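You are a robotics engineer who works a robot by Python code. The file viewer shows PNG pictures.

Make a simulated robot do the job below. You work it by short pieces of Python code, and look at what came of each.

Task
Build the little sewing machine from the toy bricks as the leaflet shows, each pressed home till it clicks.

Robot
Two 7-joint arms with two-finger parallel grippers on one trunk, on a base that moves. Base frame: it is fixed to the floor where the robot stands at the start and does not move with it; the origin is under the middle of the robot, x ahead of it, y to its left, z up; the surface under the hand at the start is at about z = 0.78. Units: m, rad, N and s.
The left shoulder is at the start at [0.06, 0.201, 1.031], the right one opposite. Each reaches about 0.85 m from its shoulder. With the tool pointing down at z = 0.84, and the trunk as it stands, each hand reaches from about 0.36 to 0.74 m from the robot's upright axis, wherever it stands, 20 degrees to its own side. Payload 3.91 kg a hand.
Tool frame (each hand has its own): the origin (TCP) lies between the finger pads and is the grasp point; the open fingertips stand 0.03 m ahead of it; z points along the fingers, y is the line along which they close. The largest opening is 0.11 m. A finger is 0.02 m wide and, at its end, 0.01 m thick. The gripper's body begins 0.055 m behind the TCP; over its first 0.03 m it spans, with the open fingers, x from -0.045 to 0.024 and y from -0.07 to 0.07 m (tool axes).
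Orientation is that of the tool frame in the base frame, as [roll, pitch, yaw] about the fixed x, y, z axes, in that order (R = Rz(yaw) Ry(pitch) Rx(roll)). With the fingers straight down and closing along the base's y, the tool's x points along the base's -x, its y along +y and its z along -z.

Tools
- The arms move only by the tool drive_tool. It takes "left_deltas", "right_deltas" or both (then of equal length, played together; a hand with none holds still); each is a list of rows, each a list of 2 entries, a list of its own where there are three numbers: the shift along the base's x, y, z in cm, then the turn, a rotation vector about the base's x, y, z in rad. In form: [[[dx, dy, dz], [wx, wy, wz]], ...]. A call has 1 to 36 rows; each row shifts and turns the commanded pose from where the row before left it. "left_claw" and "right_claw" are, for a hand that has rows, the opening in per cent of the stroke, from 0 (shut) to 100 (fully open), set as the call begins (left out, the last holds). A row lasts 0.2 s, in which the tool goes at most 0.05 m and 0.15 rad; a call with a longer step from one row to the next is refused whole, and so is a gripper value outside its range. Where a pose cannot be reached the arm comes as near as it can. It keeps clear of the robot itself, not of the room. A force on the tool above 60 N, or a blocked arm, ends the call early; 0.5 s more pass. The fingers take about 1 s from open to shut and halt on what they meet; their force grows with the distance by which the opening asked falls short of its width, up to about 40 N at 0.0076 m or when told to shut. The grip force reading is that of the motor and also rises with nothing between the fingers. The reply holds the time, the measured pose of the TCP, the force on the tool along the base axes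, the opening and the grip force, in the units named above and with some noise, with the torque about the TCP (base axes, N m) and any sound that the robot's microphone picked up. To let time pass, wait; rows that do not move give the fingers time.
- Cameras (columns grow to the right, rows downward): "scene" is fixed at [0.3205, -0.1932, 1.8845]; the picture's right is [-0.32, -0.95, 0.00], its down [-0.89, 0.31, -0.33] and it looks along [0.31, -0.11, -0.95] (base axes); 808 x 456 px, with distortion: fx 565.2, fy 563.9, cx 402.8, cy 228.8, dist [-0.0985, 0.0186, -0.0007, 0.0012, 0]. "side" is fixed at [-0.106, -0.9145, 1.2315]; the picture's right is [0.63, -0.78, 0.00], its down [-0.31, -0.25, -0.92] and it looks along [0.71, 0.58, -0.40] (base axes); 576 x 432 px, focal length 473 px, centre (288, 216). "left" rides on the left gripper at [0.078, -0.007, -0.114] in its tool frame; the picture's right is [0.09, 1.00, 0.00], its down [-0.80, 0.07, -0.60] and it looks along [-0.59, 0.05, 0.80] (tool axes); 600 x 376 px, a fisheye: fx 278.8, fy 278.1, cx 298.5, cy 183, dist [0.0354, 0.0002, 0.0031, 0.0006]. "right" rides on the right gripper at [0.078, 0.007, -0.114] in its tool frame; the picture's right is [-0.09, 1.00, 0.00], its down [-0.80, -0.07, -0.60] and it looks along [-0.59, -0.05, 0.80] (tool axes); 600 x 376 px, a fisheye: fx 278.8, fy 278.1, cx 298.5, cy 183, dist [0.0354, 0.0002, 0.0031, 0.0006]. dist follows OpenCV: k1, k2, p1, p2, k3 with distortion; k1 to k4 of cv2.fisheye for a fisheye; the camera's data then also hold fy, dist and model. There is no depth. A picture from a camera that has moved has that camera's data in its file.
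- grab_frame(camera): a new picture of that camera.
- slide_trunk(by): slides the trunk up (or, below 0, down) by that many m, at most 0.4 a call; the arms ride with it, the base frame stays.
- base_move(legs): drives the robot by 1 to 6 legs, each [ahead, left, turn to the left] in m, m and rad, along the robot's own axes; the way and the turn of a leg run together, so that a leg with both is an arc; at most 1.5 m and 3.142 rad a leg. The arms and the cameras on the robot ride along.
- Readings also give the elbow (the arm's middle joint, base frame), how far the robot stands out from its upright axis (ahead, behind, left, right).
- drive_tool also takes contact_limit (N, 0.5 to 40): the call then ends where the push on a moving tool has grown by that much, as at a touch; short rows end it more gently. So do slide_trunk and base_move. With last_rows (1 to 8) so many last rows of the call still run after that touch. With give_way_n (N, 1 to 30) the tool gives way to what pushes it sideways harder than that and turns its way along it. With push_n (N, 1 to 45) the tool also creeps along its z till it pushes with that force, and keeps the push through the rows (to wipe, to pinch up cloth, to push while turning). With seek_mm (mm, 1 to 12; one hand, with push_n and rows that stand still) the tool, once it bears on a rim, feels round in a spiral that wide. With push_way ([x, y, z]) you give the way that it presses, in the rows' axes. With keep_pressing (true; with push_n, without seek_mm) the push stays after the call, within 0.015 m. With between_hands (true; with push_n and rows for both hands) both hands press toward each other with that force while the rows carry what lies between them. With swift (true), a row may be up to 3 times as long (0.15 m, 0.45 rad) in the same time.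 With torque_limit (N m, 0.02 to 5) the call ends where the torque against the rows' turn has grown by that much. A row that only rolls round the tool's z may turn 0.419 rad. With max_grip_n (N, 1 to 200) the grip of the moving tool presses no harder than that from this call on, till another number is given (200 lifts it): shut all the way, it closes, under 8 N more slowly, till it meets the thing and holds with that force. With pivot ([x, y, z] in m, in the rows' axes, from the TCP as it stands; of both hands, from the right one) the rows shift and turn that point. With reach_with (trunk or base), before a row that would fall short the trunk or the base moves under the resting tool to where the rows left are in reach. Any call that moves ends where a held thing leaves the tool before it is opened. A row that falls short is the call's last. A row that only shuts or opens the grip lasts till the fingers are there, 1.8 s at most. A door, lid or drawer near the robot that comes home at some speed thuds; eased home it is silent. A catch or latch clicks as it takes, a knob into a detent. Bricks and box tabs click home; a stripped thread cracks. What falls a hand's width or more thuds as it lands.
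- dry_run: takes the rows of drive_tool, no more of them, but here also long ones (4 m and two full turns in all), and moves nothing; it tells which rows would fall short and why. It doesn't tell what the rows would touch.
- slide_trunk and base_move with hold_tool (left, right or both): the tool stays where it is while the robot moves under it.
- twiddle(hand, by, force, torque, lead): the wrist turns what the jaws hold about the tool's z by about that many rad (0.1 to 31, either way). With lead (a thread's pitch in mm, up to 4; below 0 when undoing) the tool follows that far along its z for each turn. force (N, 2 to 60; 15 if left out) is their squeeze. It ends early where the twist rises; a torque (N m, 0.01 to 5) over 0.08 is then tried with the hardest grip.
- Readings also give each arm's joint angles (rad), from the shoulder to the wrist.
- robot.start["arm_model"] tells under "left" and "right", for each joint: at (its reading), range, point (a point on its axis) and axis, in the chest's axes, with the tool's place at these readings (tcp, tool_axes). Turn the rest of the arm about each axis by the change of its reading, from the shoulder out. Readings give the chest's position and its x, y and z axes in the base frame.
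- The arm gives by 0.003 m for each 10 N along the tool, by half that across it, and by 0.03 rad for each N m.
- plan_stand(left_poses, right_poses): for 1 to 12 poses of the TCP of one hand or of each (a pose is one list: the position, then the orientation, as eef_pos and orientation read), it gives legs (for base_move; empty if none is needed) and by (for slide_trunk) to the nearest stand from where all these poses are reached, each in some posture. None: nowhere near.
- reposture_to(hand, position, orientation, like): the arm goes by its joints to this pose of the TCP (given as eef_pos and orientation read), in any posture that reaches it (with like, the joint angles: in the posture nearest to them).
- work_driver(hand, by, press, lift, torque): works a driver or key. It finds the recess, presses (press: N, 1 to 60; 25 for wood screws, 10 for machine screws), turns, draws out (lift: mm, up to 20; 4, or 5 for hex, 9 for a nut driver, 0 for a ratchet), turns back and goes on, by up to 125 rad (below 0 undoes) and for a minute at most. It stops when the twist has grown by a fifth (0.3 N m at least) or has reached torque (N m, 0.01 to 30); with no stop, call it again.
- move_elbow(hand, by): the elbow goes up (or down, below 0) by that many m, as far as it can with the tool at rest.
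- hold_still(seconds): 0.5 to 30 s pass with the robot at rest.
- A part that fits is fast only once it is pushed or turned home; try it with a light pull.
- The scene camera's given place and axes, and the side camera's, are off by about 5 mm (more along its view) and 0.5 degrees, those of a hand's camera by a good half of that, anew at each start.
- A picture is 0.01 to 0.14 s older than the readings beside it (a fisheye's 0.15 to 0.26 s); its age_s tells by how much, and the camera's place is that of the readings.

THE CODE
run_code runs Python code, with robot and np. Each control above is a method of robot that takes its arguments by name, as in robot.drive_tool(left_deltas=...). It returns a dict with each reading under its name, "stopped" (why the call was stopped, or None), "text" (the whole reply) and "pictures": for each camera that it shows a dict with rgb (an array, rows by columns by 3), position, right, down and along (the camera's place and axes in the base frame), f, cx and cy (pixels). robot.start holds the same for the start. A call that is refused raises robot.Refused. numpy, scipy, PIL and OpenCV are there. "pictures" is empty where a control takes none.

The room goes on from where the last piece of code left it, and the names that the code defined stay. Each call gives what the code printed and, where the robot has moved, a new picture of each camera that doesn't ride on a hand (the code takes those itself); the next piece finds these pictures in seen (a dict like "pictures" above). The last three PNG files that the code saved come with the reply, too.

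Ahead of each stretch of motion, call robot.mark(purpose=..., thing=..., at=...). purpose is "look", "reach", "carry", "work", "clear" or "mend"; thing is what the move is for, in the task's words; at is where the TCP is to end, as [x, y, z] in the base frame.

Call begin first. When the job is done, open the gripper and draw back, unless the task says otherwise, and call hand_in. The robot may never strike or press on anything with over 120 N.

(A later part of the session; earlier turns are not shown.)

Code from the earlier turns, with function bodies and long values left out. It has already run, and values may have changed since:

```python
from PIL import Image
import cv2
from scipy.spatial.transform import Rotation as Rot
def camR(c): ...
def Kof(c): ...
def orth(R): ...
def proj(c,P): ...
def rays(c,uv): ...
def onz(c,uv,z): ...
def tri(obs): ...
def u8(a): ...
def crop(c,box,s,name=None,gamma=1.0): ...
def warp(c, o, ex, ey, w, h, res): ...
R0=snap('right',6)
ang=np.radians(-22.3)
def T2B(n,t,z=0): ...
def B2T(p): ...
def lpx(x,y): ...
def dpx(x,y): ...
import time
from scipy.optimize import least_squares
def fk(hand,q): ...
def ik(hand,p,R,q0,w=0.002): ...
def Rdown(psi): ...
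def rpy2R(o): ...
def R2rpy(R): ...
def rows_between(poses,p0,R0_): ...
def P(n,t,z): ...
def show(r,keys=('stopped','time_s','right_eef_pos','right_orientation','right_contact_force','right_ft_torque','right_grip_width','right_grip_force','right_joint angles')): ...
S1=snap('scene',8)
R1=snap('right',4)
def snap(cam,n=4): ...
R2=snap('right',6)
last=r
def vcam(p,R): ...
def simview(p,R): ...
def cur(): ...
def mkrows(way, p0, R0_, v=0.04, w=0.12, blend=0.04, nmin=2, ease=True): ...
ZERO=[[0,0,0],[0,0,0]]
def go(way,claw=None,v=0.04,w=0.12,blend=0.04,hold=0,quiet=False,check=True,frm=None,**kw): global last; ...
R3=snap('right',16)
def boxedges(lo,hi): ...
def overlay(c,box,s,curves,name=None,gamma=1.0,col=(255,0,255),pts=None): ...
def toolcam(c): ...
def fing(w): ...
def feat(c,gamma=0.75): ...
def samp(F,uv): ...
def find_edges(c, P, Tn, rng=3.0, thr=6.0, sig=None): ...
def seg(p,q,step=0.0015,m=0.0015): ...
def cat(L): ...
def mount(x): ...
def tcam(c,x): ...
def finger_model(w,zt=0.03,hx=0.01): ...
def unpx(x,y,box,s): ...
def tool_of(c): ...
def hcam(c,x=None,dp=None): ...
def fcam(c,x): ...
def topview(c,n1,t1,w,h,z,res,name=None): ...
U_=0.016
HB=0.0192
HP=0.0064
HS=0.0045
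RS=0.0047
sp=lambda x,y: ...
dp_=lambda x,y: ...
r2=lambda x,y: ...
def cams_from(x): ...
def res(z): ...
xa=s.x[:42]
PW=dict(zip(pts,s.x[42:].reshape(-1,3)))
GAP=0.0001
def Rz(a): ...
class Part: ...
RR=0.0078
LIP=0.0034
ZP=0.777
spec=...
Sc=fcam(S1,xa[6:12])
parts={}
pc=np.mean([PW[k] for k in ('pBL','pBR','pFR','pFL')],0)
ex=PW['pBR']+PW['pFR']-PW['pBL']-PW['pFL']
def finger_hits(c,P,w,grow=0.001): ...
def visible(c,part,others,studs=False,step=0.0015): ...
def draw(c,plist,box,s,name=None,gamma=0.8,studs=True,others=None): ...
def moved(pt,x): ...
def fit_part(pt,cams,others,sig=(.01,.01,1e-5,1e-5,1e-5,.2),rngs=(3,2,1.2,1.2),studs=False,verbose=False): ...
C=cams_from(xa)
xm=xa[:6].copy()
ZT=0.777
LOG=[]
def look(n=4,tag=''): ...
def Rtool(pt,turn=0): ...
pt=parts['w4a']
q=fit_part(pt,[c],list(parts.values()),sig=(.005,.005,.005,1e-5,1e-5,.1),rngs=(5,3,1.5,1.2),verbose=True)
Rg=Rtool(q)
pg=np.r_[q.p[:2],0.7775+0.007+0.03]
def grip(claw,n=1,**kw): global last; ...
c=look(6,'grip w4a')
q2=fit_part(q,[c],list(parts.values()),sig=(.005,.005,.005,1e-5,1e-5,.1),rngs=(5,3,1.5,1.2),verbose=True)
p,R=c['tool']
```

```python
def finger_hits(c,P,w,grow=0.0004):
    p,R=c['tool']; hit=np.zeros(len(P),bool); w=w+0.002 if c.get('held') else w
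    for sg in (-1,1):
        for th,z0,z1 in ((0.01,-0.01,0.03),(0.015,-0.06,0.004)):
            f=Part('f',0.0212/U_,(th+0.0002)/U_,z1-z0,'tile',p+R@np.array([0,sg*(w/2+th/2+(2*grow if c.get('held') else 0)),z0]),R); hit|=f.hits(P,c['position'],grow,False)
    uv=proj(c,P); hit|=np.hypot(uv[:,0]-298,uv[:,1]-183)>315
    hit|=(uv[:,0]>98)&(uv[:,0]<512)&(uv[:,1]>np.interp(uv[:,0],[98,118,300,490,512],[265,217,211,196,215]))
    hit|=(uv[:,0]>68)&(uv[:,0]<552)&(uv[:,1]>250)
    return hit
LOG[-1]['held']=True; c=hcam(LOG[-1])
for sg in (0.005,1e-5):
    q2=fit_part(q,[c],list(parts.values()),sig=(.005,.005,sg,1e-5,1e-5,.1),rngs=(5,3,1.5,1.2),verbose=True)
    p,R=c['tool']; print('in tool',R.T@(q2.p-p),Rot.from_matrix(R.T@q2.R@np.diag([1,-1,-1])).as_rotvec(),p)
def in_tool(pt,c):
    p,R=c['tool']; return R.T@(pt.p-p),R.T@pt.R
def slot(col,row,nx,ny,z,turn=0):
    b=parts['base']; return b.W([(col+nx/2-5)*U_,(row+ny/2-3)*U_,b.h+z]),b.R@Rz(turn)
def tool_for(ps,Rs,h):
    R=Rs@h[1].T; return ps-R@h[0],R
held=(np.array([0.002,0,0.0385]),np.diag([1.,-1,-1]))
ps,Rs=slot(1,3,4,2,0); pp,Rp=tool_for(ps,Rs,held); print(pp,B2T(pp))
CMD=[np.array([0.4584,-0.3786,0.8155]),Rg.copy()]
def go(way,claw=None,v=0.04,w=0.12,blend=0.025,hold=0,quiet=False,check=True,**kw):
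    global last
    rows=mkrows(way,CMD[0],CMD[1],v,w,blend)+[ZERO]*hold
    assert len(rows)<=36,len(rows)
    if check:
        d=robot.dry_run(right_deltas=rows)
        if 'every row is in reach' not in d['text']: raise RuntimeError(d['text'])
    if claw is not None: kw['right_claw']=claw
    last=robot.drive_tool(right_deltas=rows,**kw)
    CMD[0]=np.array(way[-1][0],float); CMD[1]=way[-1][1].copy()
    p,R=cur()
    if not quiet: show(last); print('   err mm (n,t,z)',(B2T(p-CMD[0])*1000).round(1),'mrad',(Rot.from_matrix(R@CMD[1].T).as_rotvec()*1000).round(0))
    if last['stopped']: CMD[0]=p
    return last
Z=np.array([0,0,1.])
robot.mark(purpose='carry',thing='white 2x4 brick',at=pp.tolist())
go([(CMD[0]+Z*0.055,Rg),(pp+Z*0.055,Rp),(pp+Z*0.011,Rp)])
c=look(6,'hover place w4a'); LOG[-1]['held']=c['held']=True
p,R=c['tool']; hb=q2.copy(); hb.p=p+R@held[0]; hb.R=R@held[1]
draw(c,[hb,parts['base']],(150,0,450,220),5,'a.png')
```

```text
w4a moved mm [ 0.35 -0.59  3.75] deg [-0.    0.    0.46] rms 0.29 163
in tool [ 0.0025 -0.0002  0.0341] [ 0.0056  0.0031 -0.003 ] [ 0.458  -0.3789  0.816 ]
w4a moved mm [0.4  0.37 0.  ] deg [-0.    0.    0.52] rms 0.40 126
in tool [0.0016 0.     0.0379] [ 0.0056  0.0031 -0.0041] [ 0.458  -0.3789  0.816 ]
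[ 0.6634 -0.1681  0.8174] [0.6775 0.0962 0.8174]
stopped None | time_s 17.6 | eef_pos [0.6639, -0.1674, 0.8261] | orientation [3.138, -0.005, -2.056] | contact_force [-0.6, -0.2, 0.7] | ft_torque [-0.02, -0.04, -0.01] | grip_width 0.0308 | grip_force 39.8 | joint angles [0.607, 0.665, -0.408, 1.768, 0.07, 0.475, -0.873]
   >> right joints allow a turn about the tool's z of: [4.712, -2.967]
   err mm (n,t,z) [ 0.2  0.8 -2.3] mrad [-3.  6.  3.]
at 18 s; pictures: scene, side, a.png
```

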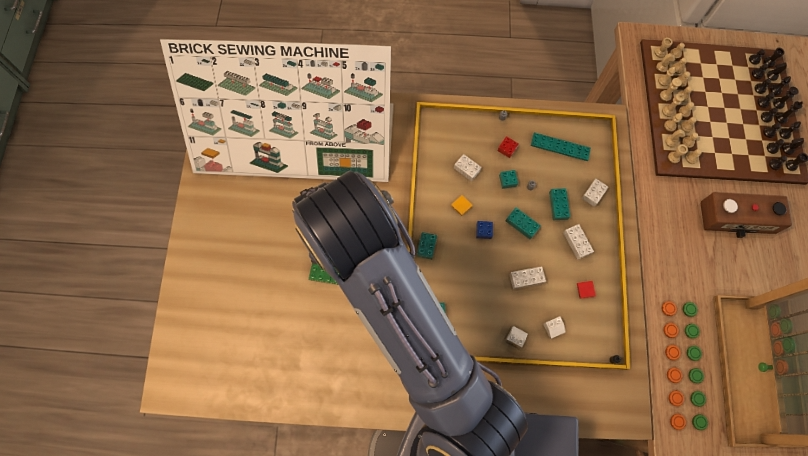

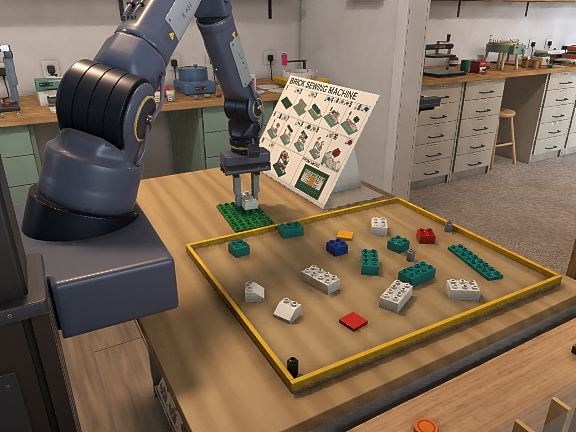

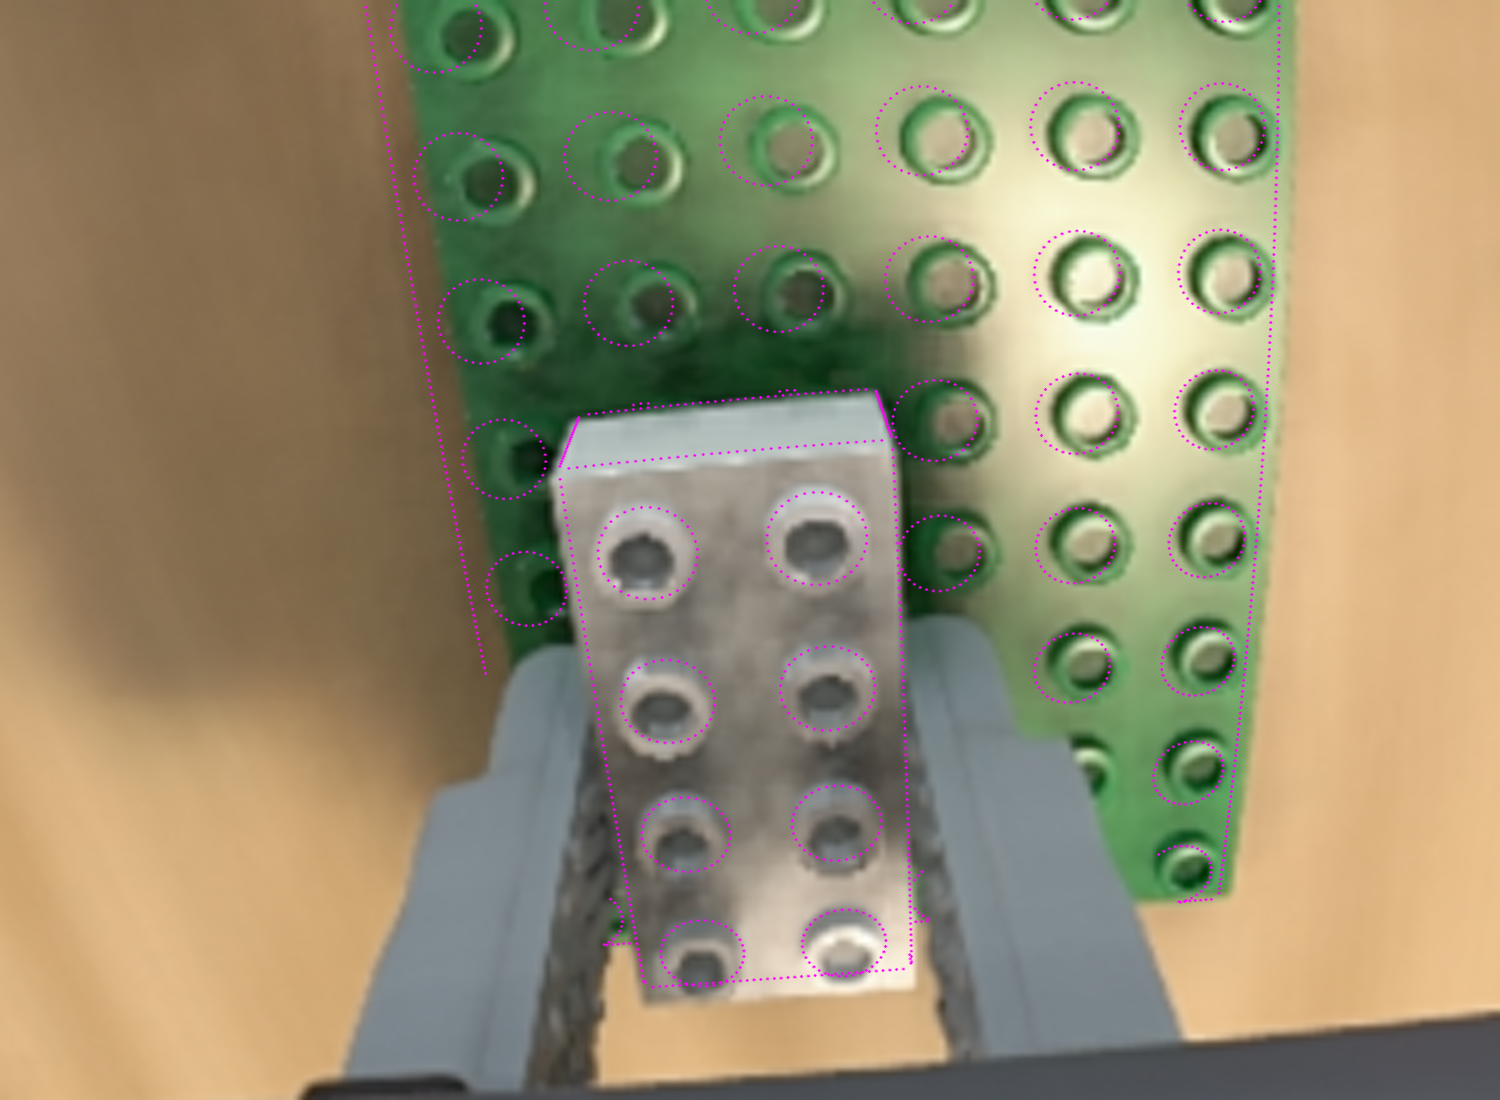

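```python
from scipy.sparse import lil_matrix
def samples(s,cp,studs=False,step=0.0015):
    L=[seg(p,q,step,0.001) for p,q in s.lines(cp)]
    def circ(o,r):
        n=max(8,int(2*np.pi*r/step)); t=np.arange(n)*2*np.pi/n
        return np.array(o)+r*np.c_[np.cos(t),np.sin(t),0*t],np.c_[-np.sin(t),np.cos(t),0*t]
    for o,r in s.circles(False): L.append(circ(o,r))
    if studs:
        cl=(cp-s.p)@s.R
        for q in s.studs():
            v=(cl-q)[:2]
            for z,sg in ((HS,-1),(0.0001,1)):
                P_,T_=circ(q+[0,0,z],RS); k=((P_-q)[:,:2]@v)*sg>0; L.append((P_[k],T_[k]))
    return cat(L)
Part.samples=samples
b=parts['base']; b.p[2]+=b.h-0.0032; b.h=0.0032
ch=hcam(LOG[2])
hb=fit_part(hb,[ch],[],sig=(.01,.01,.015,1e-5,1e-5,.1),rngs=(5,3,1.5,1.2),verbose=True); print('held',in_tool(hb,ch)[0])
b2=fit_part(b,[ch],[hb],sig=(.01,.01,.01,1e-5,1e-5,.1),rngs=(9,5,3),verbose=True)
b2=fit_part(b2,[ch],[hb],sig=(.01,.01,.015,1e-5,1e-5,.1),rngs=(2,1.5,1.2),studs=True,verbose=True); print(B2T(b2.p),np.degrees(b2.yaw-ang))
b3=fit_part(b2,[ch],[hb],sig=(.01,.01,.015,.05,.05,.1),rngs=(2,1.5,1.2),studs=True,verbose=True); print(B2T(b3.p),np.degrees(b3.yaw-ang))
draw(ch,[hb,b2],(200,0,430,210),6.5,'a.png')
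c0=hcam(LOG[0]); qq=fit_part(q,[c0],[],sig=(.03,.03,.03,1e-5,1e-5,.1),rngs=(3,1.5,1.2),verbose=True)
```

```text
w4a moved mm [-0.17 -0.54  4.34] deg [-0.    0.    0.26] rms 0.29 158
held [ 0.0026 -0.0001  0.0342]
base moved mm [-1.69  3.04 -3.11] deg [-0.   -0.    0.12] rms 0.23 138
base moved mm [-0.2  -0.26  0.75] deg [ 0.   -0.   -0.27] rms 0.29 590
[0.6555 0.0658 0.7733] -95.80026369194191
base moved mm [ 0.01  0.03 -0.05] deg [ 0.21 -0.21 -0.03] rms 0.30 594
[0.6555 0.0659 0.7732] -95.82524713041352
w4a moved mm [ 0.    0.01 -0.  ] deg [ 0. -0.  0.] rms 0.29 171
at 18 s; pictures: a.png
```

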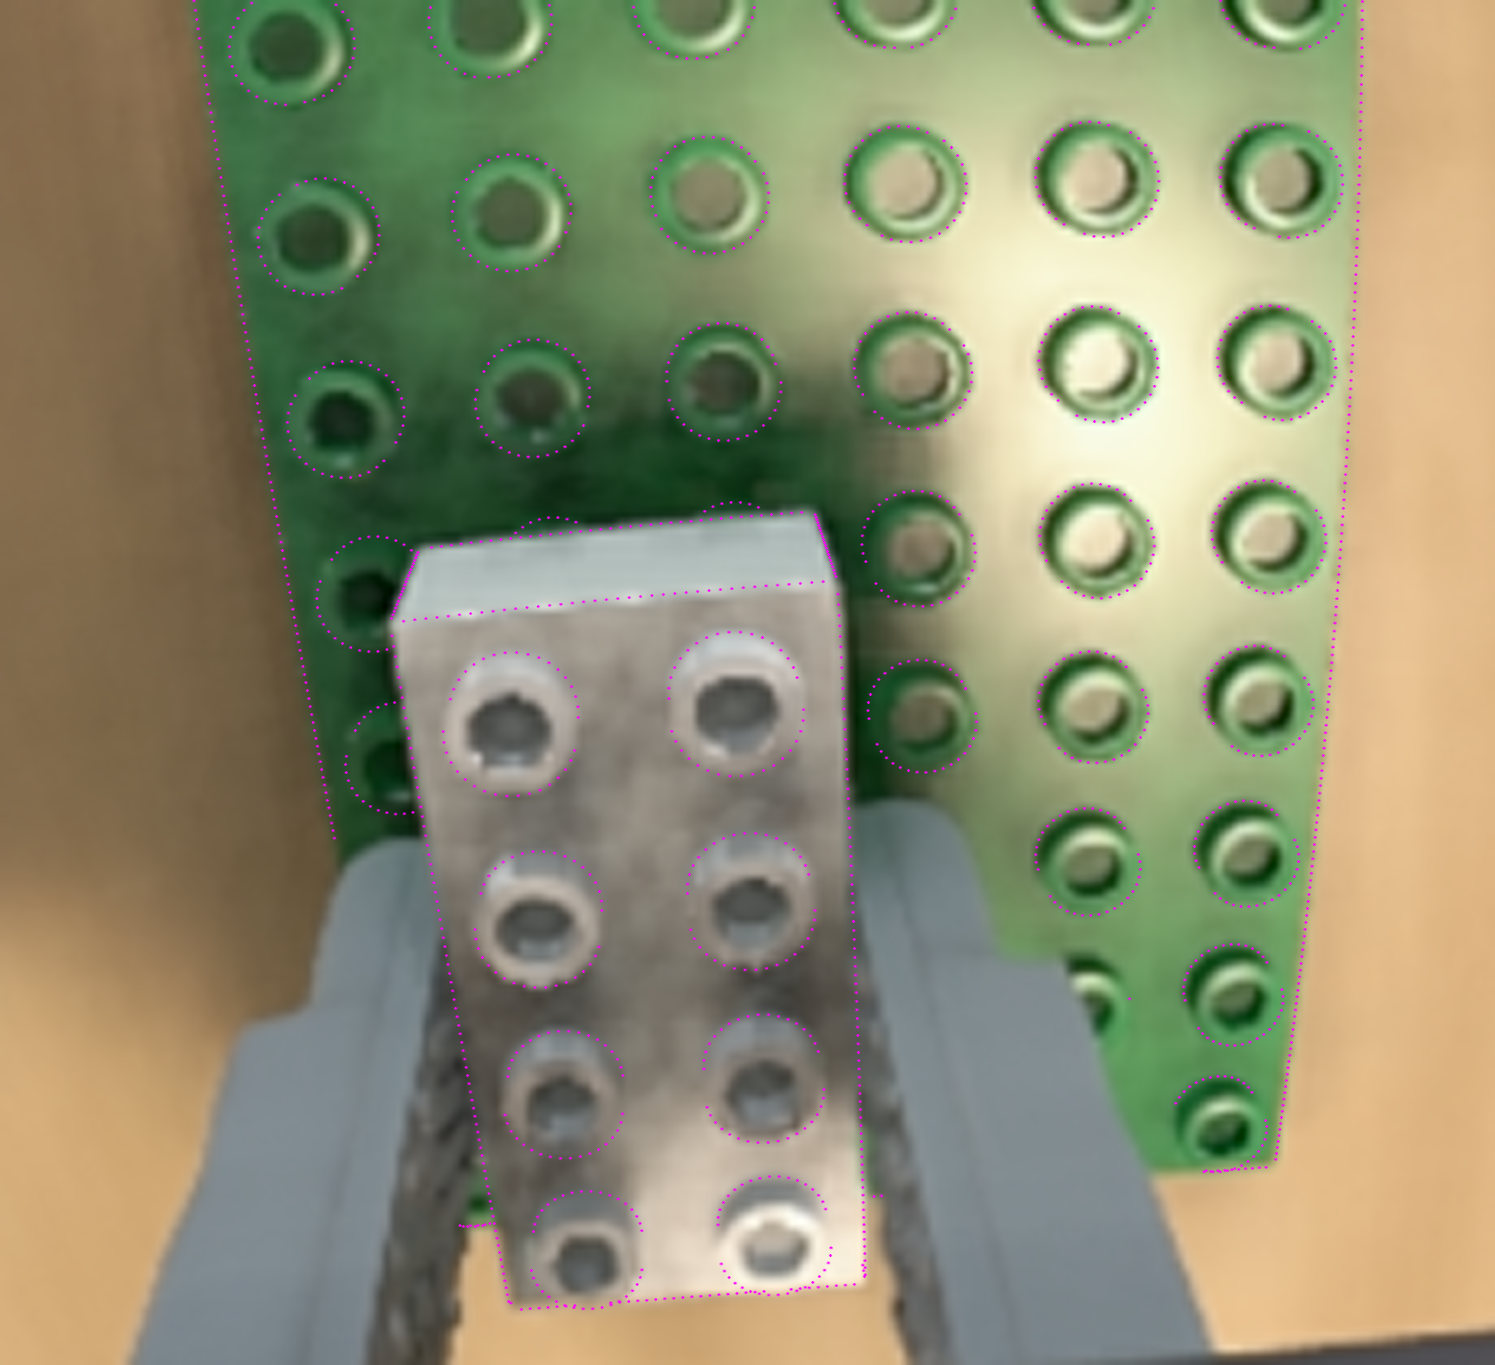

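```python
def rel(c,hb,b2):
    h=fit_part(hb,[c],[],sig=(.01,.01,.015,1e-5,1e-5,.1),rngs=(3,1.5,1.2))
    b=fit_part(b2,[c],[h],sig=(.01,.01,.015,1e-5,1e-5,.1),rngs=(3,1.5,1.2),studs=True)
    print('tool',c['tool'][0],'held',in_tool(h,c)[0]*1000,'base',B2T(b.p),'rel',(h.p-b.p)@b.R*1000,'yaw',np.degrees(h.yaw-b.yaw).round(2)); return h,b
rel(ch,hb,b2)
c=look(6,'hover place w4a b'); LOG[-1]['held']=c['held']=True; print(c['age_s']); rel(c,hb,b2)
last=robot.hold_still(seconds=0.5); show(last)
c=look(6,'hover place w4a c'); LOG[-1]['held']=c['held']=True; print(c['age_s']); hb,b2=rel(c,hb,b2)
print([ (l['tag'],l['pstd']) for l in LOG])
```

```text
tool [ 0.6637 -0.1647  0.8246] held [ 2.5727 -0.0721 34.1497] base [0.6555 0.0658 0.7733] rel [-32.9387  17.4737  17.1602] yaw 0.55
0.199
tool [ 0.6637 -0.1647  0.8246] held [ 2.5723 -0.074  34.1496] base [0.6555 0.0658 0.7733] rel [-32.9386  17.4738  17.1523] yaw 0.54
stopped None | time_s 18.1 | eef_pos [0.6637, -0.1676, 0.8265] | orientation [3.138, -0.005, -2.056] | contact_force [-0.2, -1.4, -0.3] | ft_torque [-0.03, -0.02, -0.01] | grip_width 0.0308 | grip_force 40.1 | joint angles [0.607, 0.665, -0.408, 1.768, 0.07, 0.475, -0.874]
0.21
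tool [ 0.6634 -0.1649  0.825 ] held [ 2.6121 -0.0574 34.1541] base [0.6559 0.0657 0.776 ] rel [-32.4809  17.309   14.829 ] yaw -0.18
[('hover w4a', array([0., 0., 0.])), ('grip w4a', array([0., 0., 0.])), ('hover place w4a', array([0., 0., 0.])), ('hover place w4a b', array([0., 0., 0.])), ('hover place w4a c', array([0., 0., 0.]))]
at 18 s; pictures: scene, side
```

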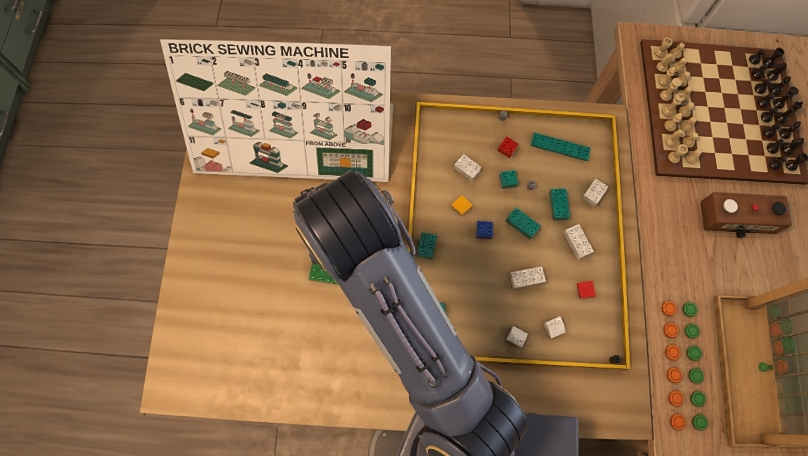

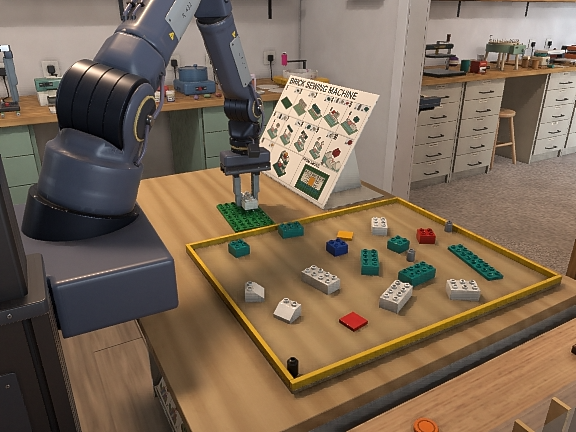

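```python
for l in LOG:
    p,R=tool_of(l); print(l['tag'],(l['rd'][1].T@(p-l['rd'][0])*1000).round(1),(Rot.from_matrix(l['rd'][1].T@R).as_rotvec()*1000).round(1))
parts['base']=b2
def drive(rows,claw=None,**kw):
    global last
    if claw is not None: kw['right_claw']=claw
    p0,R0_=cur()
    last=robot.drive_tool(right_deltas=rows,**kw); show(last)
    if last['stopped'] or 'push_n' in kw: CMD[0]=cur()[0]
    else: CMD[0]=CMD[0]+np.sum([r[0] for r in rows],0)/100
    for r in rows: CMD[1]=Rot.from_rotvec(r[1]).as_matrix()@CMD[1]
    print('   moved mm',(B2T(cur()[0]-p0)*1000).round(1))
    return last
def row(d,w=(0,0,0)): return [(np.array(d,float)*100).tolist(),list(map(float,w))]
ps,Rs=slot(1,3,4,2,0); e=ps-hb.p; dyaw=b2.yaw-hb.yaw; print(e*1000,dyaw)
robot.mark(purpose='carry',thing='white 2x4 brick',at=(cur()[0]+e).tolist())
drive([row([e[0],e[1],-0.003],[0,0,dyaw])]+[row([0,0,-0.002])]+[row([0,0,-0.001])]*9,contact_limit=4)
c=look(6,'touch w4a'); LOG[-1]['held']=c['held']=True
p,R=c['tool']; hb.p=p+R@np.array([0.0026,0,0.0342]); hb,b2=rel(c,hb,b2)
draw(c,[hb,b2],(200,0,430,210),5,'a.png')
```

```text
hover w4a [ 0.1  0.3 -1. ] [-0.7 -1.2  0.2]
grip w4a [0.2 0.7 1.1] [-4.1 -2.1 -0.9]
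hover place w4a [-2.3  1.5  1.5] [-1.7 -3.1  0.4]
hover place w4a b [-2.3  1.5  1.5] [-1.7 -3.1  0.4]
hover place w4a c [-2.3  1.5  1.5] [-1.6 -3.1 -0.2]
[ -1.3837   0.1732 -11.629 ] 0.003210562548414675
stopped stopped in row 4 (right hand): the force on the tool changed by as much as was asked; the commanded pose now lies on the row's line, as far along as the tool got | time_s 19.5 | eef_pos [0.6622, -0.1667, 0.821] | orientation [3.138, -0.003, -2.056] | contact_force [0.2, 0.7, 0.8] | ft_torque [0.0, 0.0, 0.01] | grip_width 0.0308 | grip_force 40.5 | joint angles [0.611, 0.675, -0.403, 1.772, 0.073, 0.459, -0.874]
   >> right joints allow a turn about the tool's z of: [4.712, -2.967]
   >> stopped in row 4 (right hand): the force on the tool changed by as much as was asked; the commanded pose now lies on the row's line, as far along as the tool got
   moved mm [-1.7  0.3 -5.5]
tool [ 0.6619 -0.1667  0.8212] held [ 2.5913 -0.0358 34.1948] base [0.6571 0.0645 0.7793] rel [-31.542   15.0381   7.743 ] yaw 0.61
at 20 s; pictures: scene, side, a.png
```

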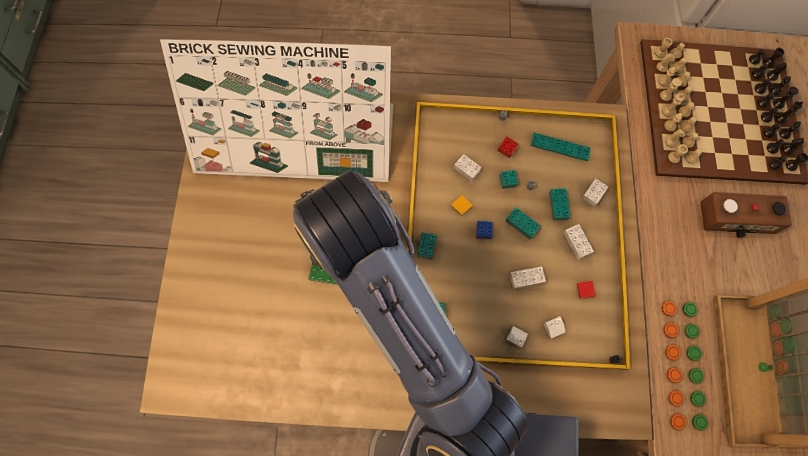

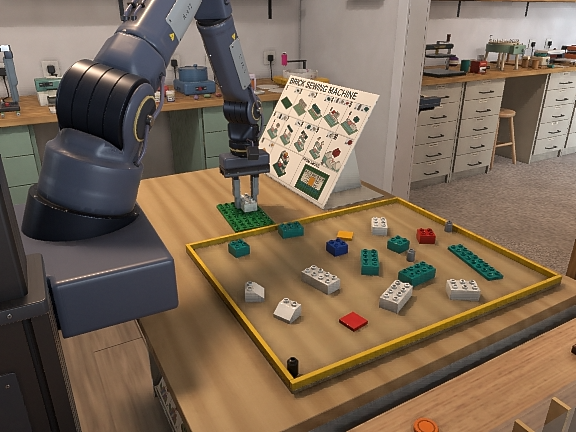

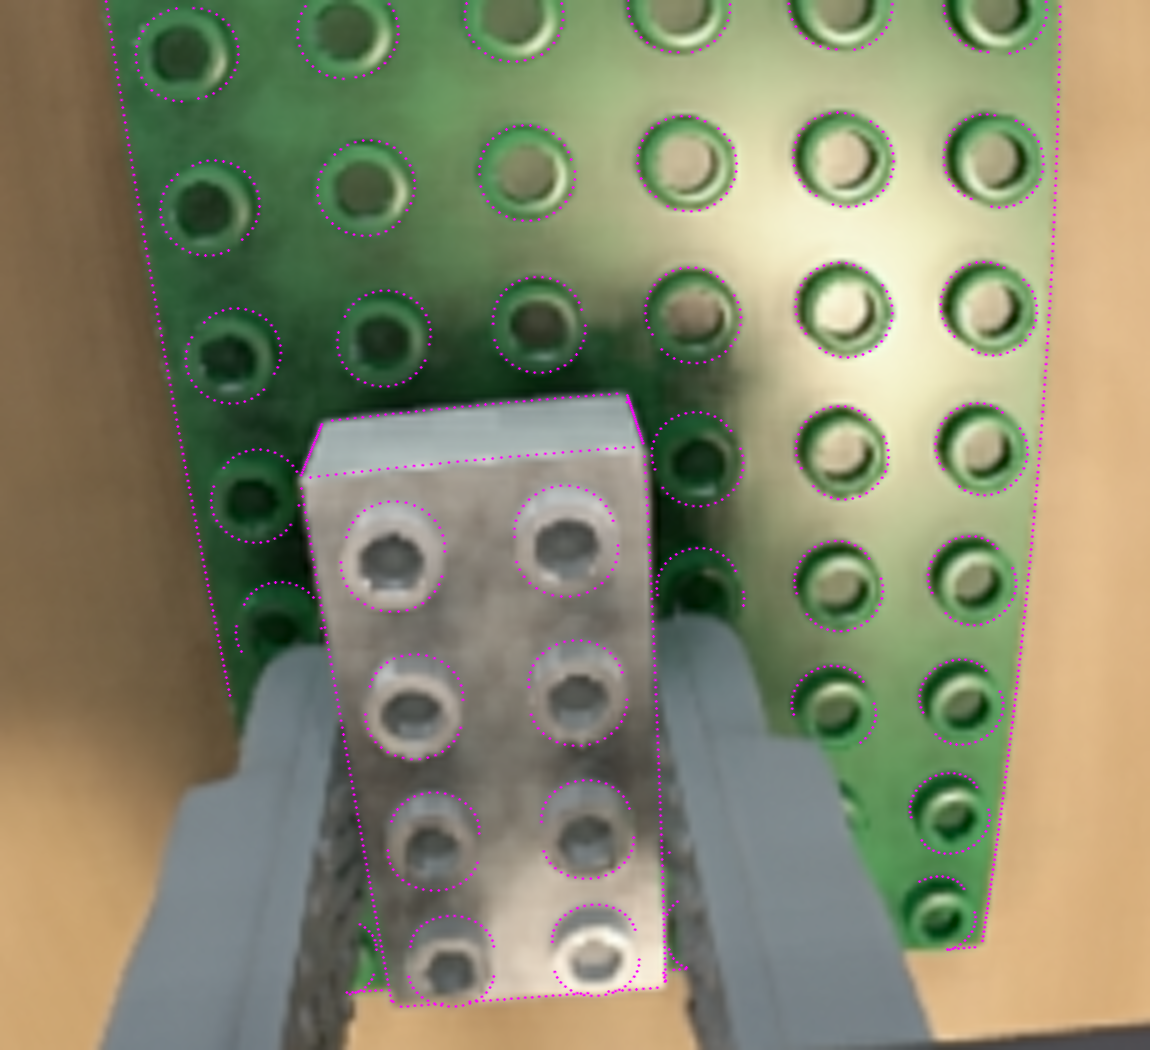

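```python
cc=hcam(LOG[4]); p,R=cc['tool']; h_=hb.copy(); h_.p=p+R@np.array([0.0026,0,0.0342]); b_=parts['base']
h_,b_=rel(cc,h_,b_); h_,b_=rel(cc,h_,b_); print(b_.rms,b_.N); draw(cc,[h_,b_],(200,0,430,210),5,'a.png')
for i in range(2):
    last=robot.hold_still(seconds=0.5); show(last)
    c=look(4,'touch w4a'); LOG[-1]['held']=c['held']=True; hb,b2=rel(c,hb,b2); print(b2.rms,b2.N)
    l=LOG[-1];p,R=tool_of(l); print(l['tag'],(l['rd'][1].T@(p-l['rd'][0])*1000).round(1),(Rot.from_matrix(l['rd'][1].T@R).as_rotvec()*1000).round(1))
```

```text
tool [ 0.6634 -0.1649  0.825 ] held [ 2.6144 -0.057  34.1506] base [0.6559 0.0658 0.7762] rel [-32.3625  17.3673  14.6443] yaw -0.24
tool [ 0.6634 -0.1649  0.825 ] held [ 2.613 -0.055 34.147] base [0.6559 0.066  0.7771] rel [-32.2654  17.1981  13.8241] yaw 0.13
0.4775940663399819 454
stopped None | time_s 20.0 | eef_pos [0.6622, -0.1668, 0.821] | orientation [3.138, -0.003, -2.056] | contact_force [-0.1, -0.4, 0.8] | ft_torque [-0.01, 0.03, -0.01] | grip_width 0.0308 | grip_force 39.9 | joint angles [0.611, 0.675, -0.403, 1.772, 0.073, 0.459, -0.874]
tool [ 0.6618 -0.1667  0.8212] held [ 2.6066 -0.0324 34.1632] base [0.6571 0.0645 0.7794] rel [-31.4766  14.9459   7.6409] yaw 0.62
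0.2979997152469011 597
touch w4a [ 0.1  0.5 -0.2] [ 0.4 -0.5  0.6]
stopped None | time_s 20.5 | eef_pos [0.6622, -0.1668, 0.821] | orientation [3.138, -0.005, -2.056] | contact_force [0.3, -0.6, 0.3] | ft_torque [0.04, 0.02, 0.02] | grip_width 0.0308 | grip_force 40.2 | joint angles [0.611, 0.675, -0.403, 1.772, 0.073, 0.459, -0.874]
tool [ 0.6617 -0.1667  0.8212] held [ 2.6026 -0.0336 34.192 ] base [0.6571 0.0644 0.7794] rel [-31.4761  14.9464   7.6186] yaw 0.63
0.28862657067241143 598
touch w4a [ 0.1  0.5 -0.2] [ 0.4 -2.4  0.5]
at 21 s; pictures: scene, side, a.png
```

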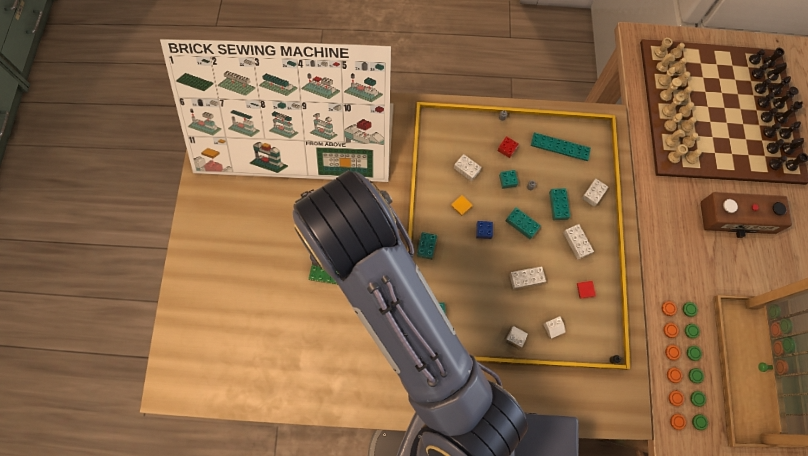

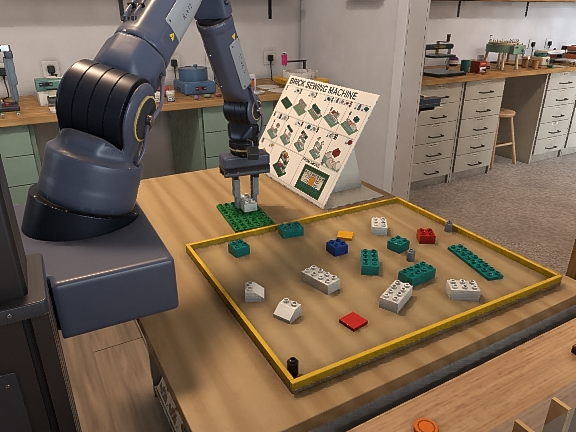

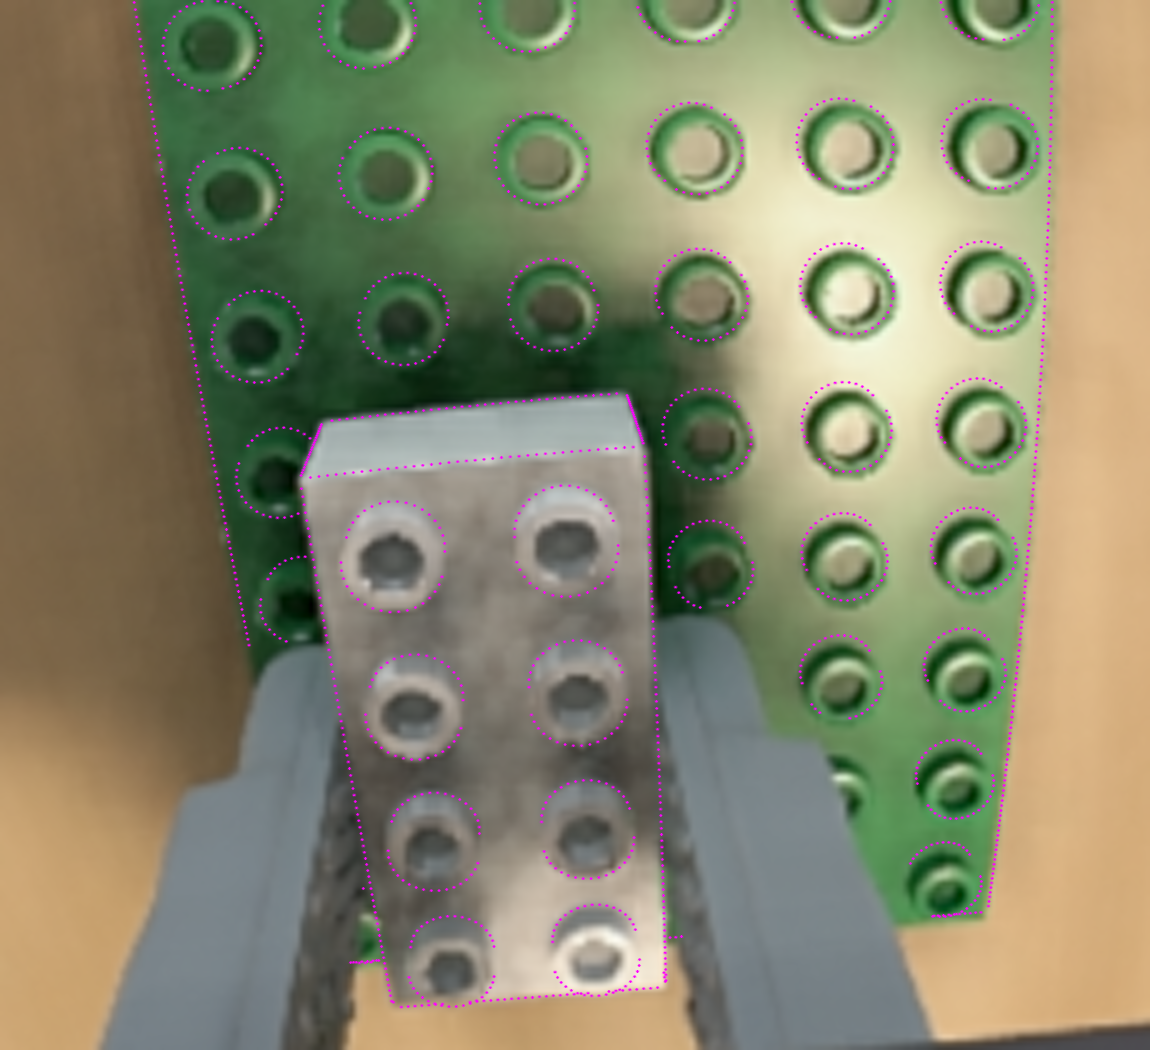

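```python
def escore(q,data):
    # mean edge strength across the model's edges
    tot=0;N=0
    for c,Pl,Tl in data:
        Pw=q.W(Pl); uv=proj(c,Pw); t=proj(c,Pw+(Tl@q.R.T)*1e-4)-uv; t/=np.linalg.norm(t,axis=1)[:,None]+1e-12; n=np.c_[-t[:,1],t[:,0]]
        F=feat(c); g=np.linalg.norm(samp(F,uv+0.6*n)-samp(F,uv-0.6*n),axis=1); tot+=np.sqrt(np.minimum(g,80)).sum(); N+=len(g)
    return tot/max(N,1)
from scipy.optimize import minimize
def search(pt,cams,others,sig,studs,nrand=400,seed=0,top=4):
    sig=np.array(sig,float); data=[]
    for c in cams:
        Pl,Tl=visible(c,pt,others,studs); uv=proj(c,pt.W(Pl)) if len(Pl) else np.zeros((0,2))
        k=(uv[:,0]>4)&(uv[:,0]<c['rgb'].shape[1]-5)&(uv[:,1]>4)&(uv[:,1]<c['rgb'].shape[0]-5)
        if k.sum()>2: data.append((c,Pl[k],Tl[k]))
    free=np.where(sig>2e-5)[0]; rs=np.random.RandomState(seed)
    def f(y):
        x=np.zeros(6); x[free]=y*sig[free]; return -escore(moved(pt,x),data)+0.01*(y@y)
    Y=np.r_[np.zeros((1,len(free))),rs.randn(nrand,len(free))]; v=np.array([f(y) for y in Y]); best=None
    for i in np.argsort(v)[:top]:
        s=minimize(f,Y[i],method='Nelder-Mead',options=dict(initial_simplex=Y[i]+np.r_[np.zeros((1,len(free))),0.3*np.eye(len(free))],xatol=0.02,fatol=1e-3,maxfev=200))
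        if best is None or s.fun<best.fun: best=s
    x=np.zeros(6); x[free]=best.x*sig[free]; return moved(pt,x)
def refine(pt,cams,others,sig=(.002,.002,.002,0,0,.015),studs=False,verbose=False,nrand=400):
    sig=np.maximum(np.array(sig,float),1e-6)
    if pt.kind=='round': sig[5]=1e-6
    q=search(pt,cams,others,sig,studs,nrand)
    for i in range(6):
        q=fit_part(q,cams,others,sig=sig*3,rngs=(1.3,),studs=studs)
        if np.abs(q.x[:3]).max()<2e-5: break
    if verbose: print(pt.name,'moved mm',(B2T(q.p-pt.p)*1000).round(2),'deg',np.degrees(Rot.from_matrix(q.R@pt.R.T).as_rotvec()).round(2),'rms %.2f'%q.rms,q.N)
    return q
def hcam(c,x=None,dp=None):
    if x is None: x=xm
    feat(c); p,R=c['rd'] if 'rd' in c else tool_of(c)
    if dp is not None: p=p+dp[:3]; R=Rot.from_rotvec(dp[3:]).as_matrix()@R
    t,Rc=mount(x); d=dict(c); d['position']=p+R@t; d['right'],d['down'],d['along']=Rc@R.T; d['tool']=(p,R); return d
t_=time.time()
for i in (2,4,5,7):
    cc=hcam(LOG[i]); p,R=cc['tool']; h_=hb.copy(); h_.p=p+R@np.array([0.0026,0,0.0342])
    h_=refine(h_,[cc],[],sig=(.0005,.0005,.0005,0,0,.005),nrand=30); b_=refine(b2,[cc],[h_],studs=True,verbose=True)
    print(B2T(b_.p),np.degrees(b_.yaw-ang).round(2),'rel',(h_.p-b_.p)@b_.R*1000,np.degrees(h_.yaw-b_.yaw).round(2))
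print(time.time()-t_)
hb,parts['base']=h_,b_
ps,Rs=slot(1,3,4,2,0); e=ps-hb.p; dyaw=b_.yaw-hb.yaw; print(e*1000,dyaw)
robot.mark(purpose='work',thing='white 2x4 brick',at=(cur()[0]+e).tolist())
drive([row([e[0],e[1],0.0005],[0,0,dyaw]),row([0,0,0])]+[row([0,0,-0.001])]*7,contact_limit=5)
c=look(4,'touch w4a 2'); LOG[-1]['held']=c['held']=True
p,R=c['tool']; h_.p=p+R@np.array([0.0026,0,0.0342])
h_=refine(h_,[c],[],sig=(.0005,.0005,.0005,0,0,.005),nrand=30); b_=refine(b_,[c],[h_],studs=True,verbose=True)
print(in_tool(h_,c)[0],B2T(b_.p),np.degrees(b_.yaw-ang).round(2),'rel',(h_.p-b_.p)@b_.R*1000,np.degrees(h_.yaw-b_.yaw).round(2))
```

```text
base moved mm [-0.27 -1.19 -4.55] deg [ 0.   -0.    0.12] rms 0.29 596
[0.6568 0.0633 0.7748] -95.78 rel [-32.9857  17.4075  17.0958] 0.56
base moved mm [ 0.12 -0.61  0.24] deg [-0.    0.    0.05] rms 0.30 596
[0.6572 0.0638 0.7796] -95.85 rel [-32.0891  16.9343  12.721 ] 0.66
base moved mm [ 0.39 -0.01 -0.09] deg [0.   0.   0.03] rms 0.30 599
[0.6575 0.0644 0.7793] -95.87 rel [-31.6327  14.9812   7.5223] 0.63
base moved mm [ 0.47 -0.04 -0.11] deg [-0.    0.    0.02] rms 0.29 600
[0.6575 0.0644 0.7793] -95.87 rel [-31.5039  14.954    7.5295] 0.64
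35.12597346305847
[ 1.1563 -0.0565 -4.3295] -0.0111821054059984
stopped stopped in row 6 (right hand): the force on the tool changed by as much as was asked; the commanded pose now lies on the row's line, as far along as the tool got | time_s 22.3 | eef_pos [0.6607, -0.1681, 0.8205] | orientation [3.139, -0.008, -2.065] | contact_force [-0.1, 0.2, 1.3] | ft_torque [-0.03, -0.03, 0.06] | grip_width 0.0308 | grip_force 40.1 | joint angles [0.613, 0.675, -0.403, 1.77, 0.075, 0.463, -0.869]
   >> right joints allow a turn about the tool's z of: [4.712, -2.967]
   >> stopped in row 6 (right hand): the force on the tool changed by as much as was asked; the commanded pose now lies on the row's line, as far along as the tool got
   moved mm [-0.9 -1.8 -0.5]
base moved mm [-1.64 -1.33 -0.59] deg [-0.  0. -0.] rms 0.29 606
[ 0.0026 -0.      0.0342] [0.6559 0.0631 0.7787] -95.88 rel [-31.0404  15.7493   7.6062] 0.1
at 22 s; pictures: scene, side
```

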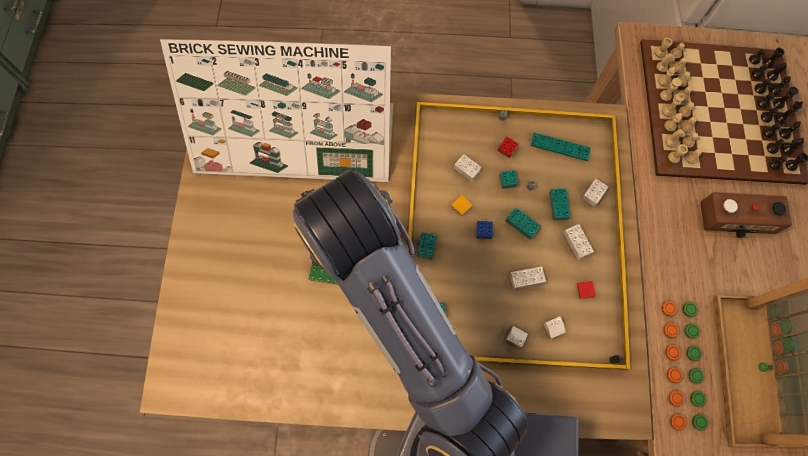

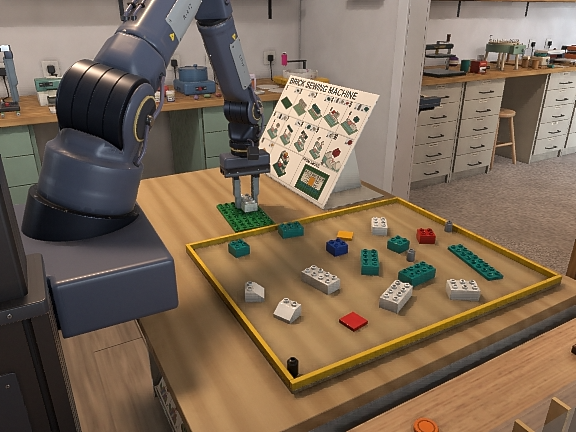

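```python
b_t=refine(b_,[c],[h_],sig=(.001,.001,.001,.004,.004,.005),studs=True,verbose=True,nrand=20)
print('rel',(h_.p-b_t.p)@b_t.R*1000,np.degrees(Rot.from_matrix(b_t.R.T@h_.R).as_rotvec()).round(2))
robot.mark(purpose='work',thing='white 2x4 brick',at=(cur()[0]-Z*0.0045).tolist())
drive([ZERO]*3,push_n=30,seek_mm=3)
c=look(4,'pressed w4a'); LOG[-1]['held']=c['held']=True
p,R=c['tool']; h_.p=p+R@np.array([0.0026,0,0.0342])
h_=refine(h_,[c],[],sig=(.001,.001,.001,0,0,.005),nrand=60); b_=refine(b_,[c],[h_],sig=(.002,.002,.002,.003,.003,.01),studs=True,verbose=True,nrand=200)
print(in_tool(h_,c)[0],B2T(b_.p),np.degrees(b_.yaw-ang).round(2),'rel',(h_.p-b_.p)@b_.R*1000,np.degrees(h_.yaw-b_.yaw).round(2))
draw(c,[h_,b_],(200,0,430,210),5,'a.png')
```

```text
base moved mm [ 0.   -0.03  0.04] deg [-0.27  0.19  0.03] rms 0.29 606
rel [-31.0144  15.7569   7.7584] [-0.26  0.22  0.07]
stopped None | time_s 39.3 | eef_pos [0.6631, -0.1642, 0.8219] | orientation [3.14, -0.003, -2.081] | contact_force [-1.4, -0.2, 7.3] | ft_torque [0.12, -0.12, 0.02] | grip_width 0.0307 | grip_force 40.3 | joint angles [0.614, 0.681, -0.396, 1.763, 0.063, 0.464, -0.834]
   >> right joints allow a turn about the tool's z of: [4.712, -2.967]
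   >> the right tool went since the first touch: [0.0009, 0.0037, 0.0]
   moved mm [0.7 4.5 1.4]
base moved mm [-0.72 -1.36  1.65] deg [-0.29  0.53 -1.76] rms 0.42 355
[ 0.0026 -0.      0.0341] [0.6552 0.0617 0.7803] -97.63 rel [-37.63    15.376    7.9356] 0.85
at 39 s; pictures: scene, side, a.png
```

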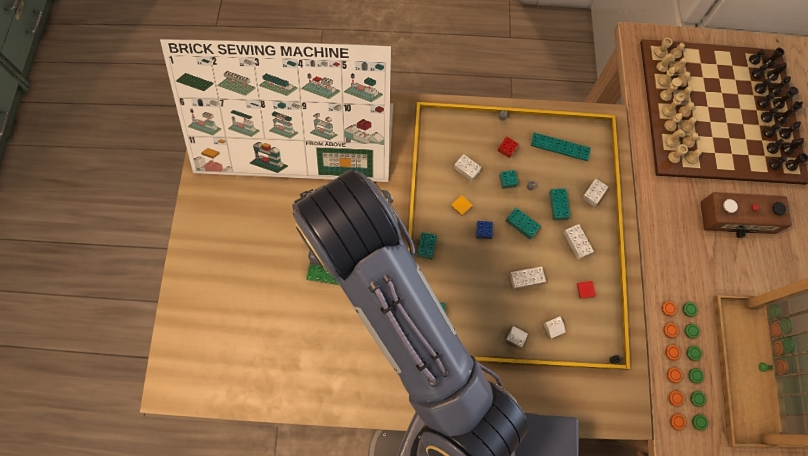

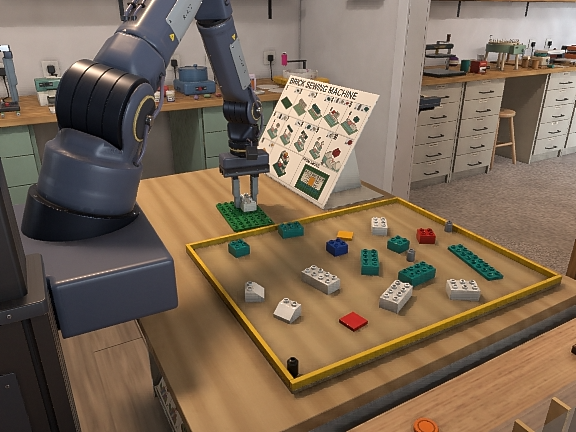

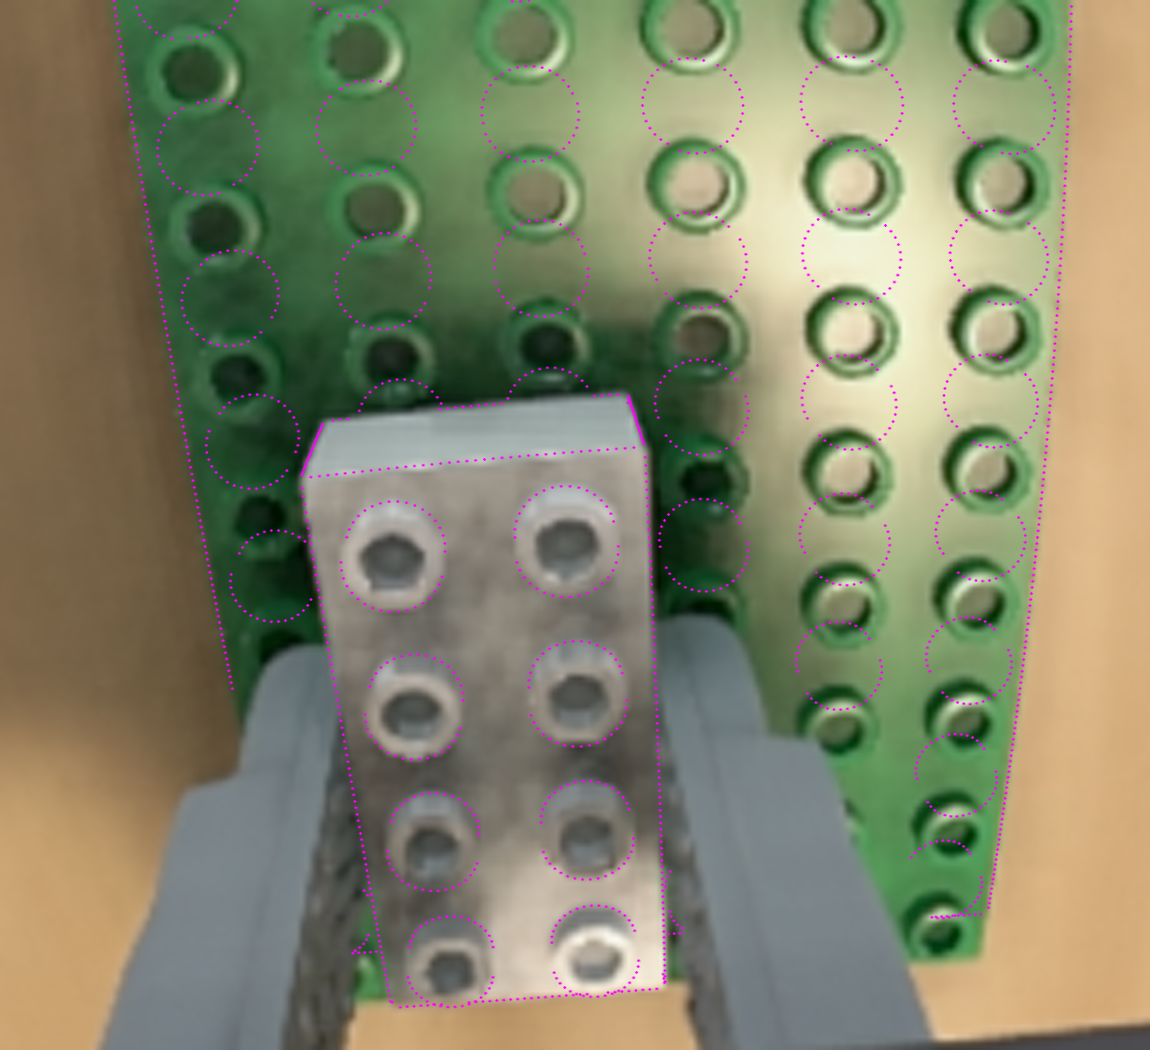

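```python
b0=b_t.copy(); b0.p=b0.p+(cur()[0]-LOG[-2]['rd'][0])*[1,1,0]
b_=refine(b0,[c],[h_],sig=(.002,.002,.001,.003,.003,.02),studs=True,verbose=True,nrand=300)
print(in_tool(h_,c)[0],B2T(b_.p),np.degrees(b_.yaw-ang).round(2),'rel',(h_.p-b_.p)@b_.R*1000,np.degrees(Rot.from_matrix(b_.R.T@h_.R).as_rotvec()).round(2))
draw(c,[h_,b_],(200,0,430,210),5,'a.png'); print(last['text'])
D3=snap('side',4); crop(D3,(210,160,290,240),12,'b.png')
```

```text
base moved mm [-0.43  2.32  1.74] deg [-0.15  0.06 -1.76] rms 0.29 609
[ 0.0026 -0.      0.0341] [0.6562 0.0699 0.7805] -97.61 rel [-29.3894  15.4928   7.6351] [-0.28  0.38  0.83]
time_s: 39.3
left_eef_pos: [0.2004, 0.0233, 1.1097]
left_orientation: [3.139, -0.003, -1.971]
left_contact_force: [0.2, -0.1, -0.2]
left_mean force: [-0.03, 0.06, 0.01]
left_ft_torque: [-0.02, -0.03, -0.02]
left_grip_width: 0.1099
left_grip_force: 0.0
left_joint angles: [-0.717, 0.386, 0.164, 1.84, -0.302, 1.215, 1.026]
left_elbow: [-0.0909, -0.0212, 1.4233]
right_eef_pos: [0.6631, -0.1642, 0.8219]
right_orientation: [3.14, -0.003, -2.081]
right_contact_force: [-1.4, -0.2, 7.3]
right_mean force: [-0.2, -0.25, 7.79]
right_ft_torque: [0.12, -0.12, 0.02]
right_grip_width: 0.0307
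right_grip_force: 40.3
right_joint angles: [0.614, 0.681, -0.396, 1.763, 0.063, 0.464, -0.834]
right_elbow: [0.5255, -0.1941, 1.3076]
right joints allow a turn about the tool's z of: [4.712, -2.967]
the right tool went since the first touch: [0.0009, 0.0037, 0.0]
trunk travel left (down, up): [-0.546, 0.044]
robot x, y, heading: [0.0661, -0.2524, 1.173]
stands out: [0.371, 0.287, 0.301, 0.578]
chest position: [0.0629, -0.2506, 1.1016]
chest axes: [[0.3896, 0.921, -0.0011], [-0.921, 0.3896, 0.0006], [0.001, 0.0008, 1.0]]
at 39 s; pictures: a.png, b.png
```

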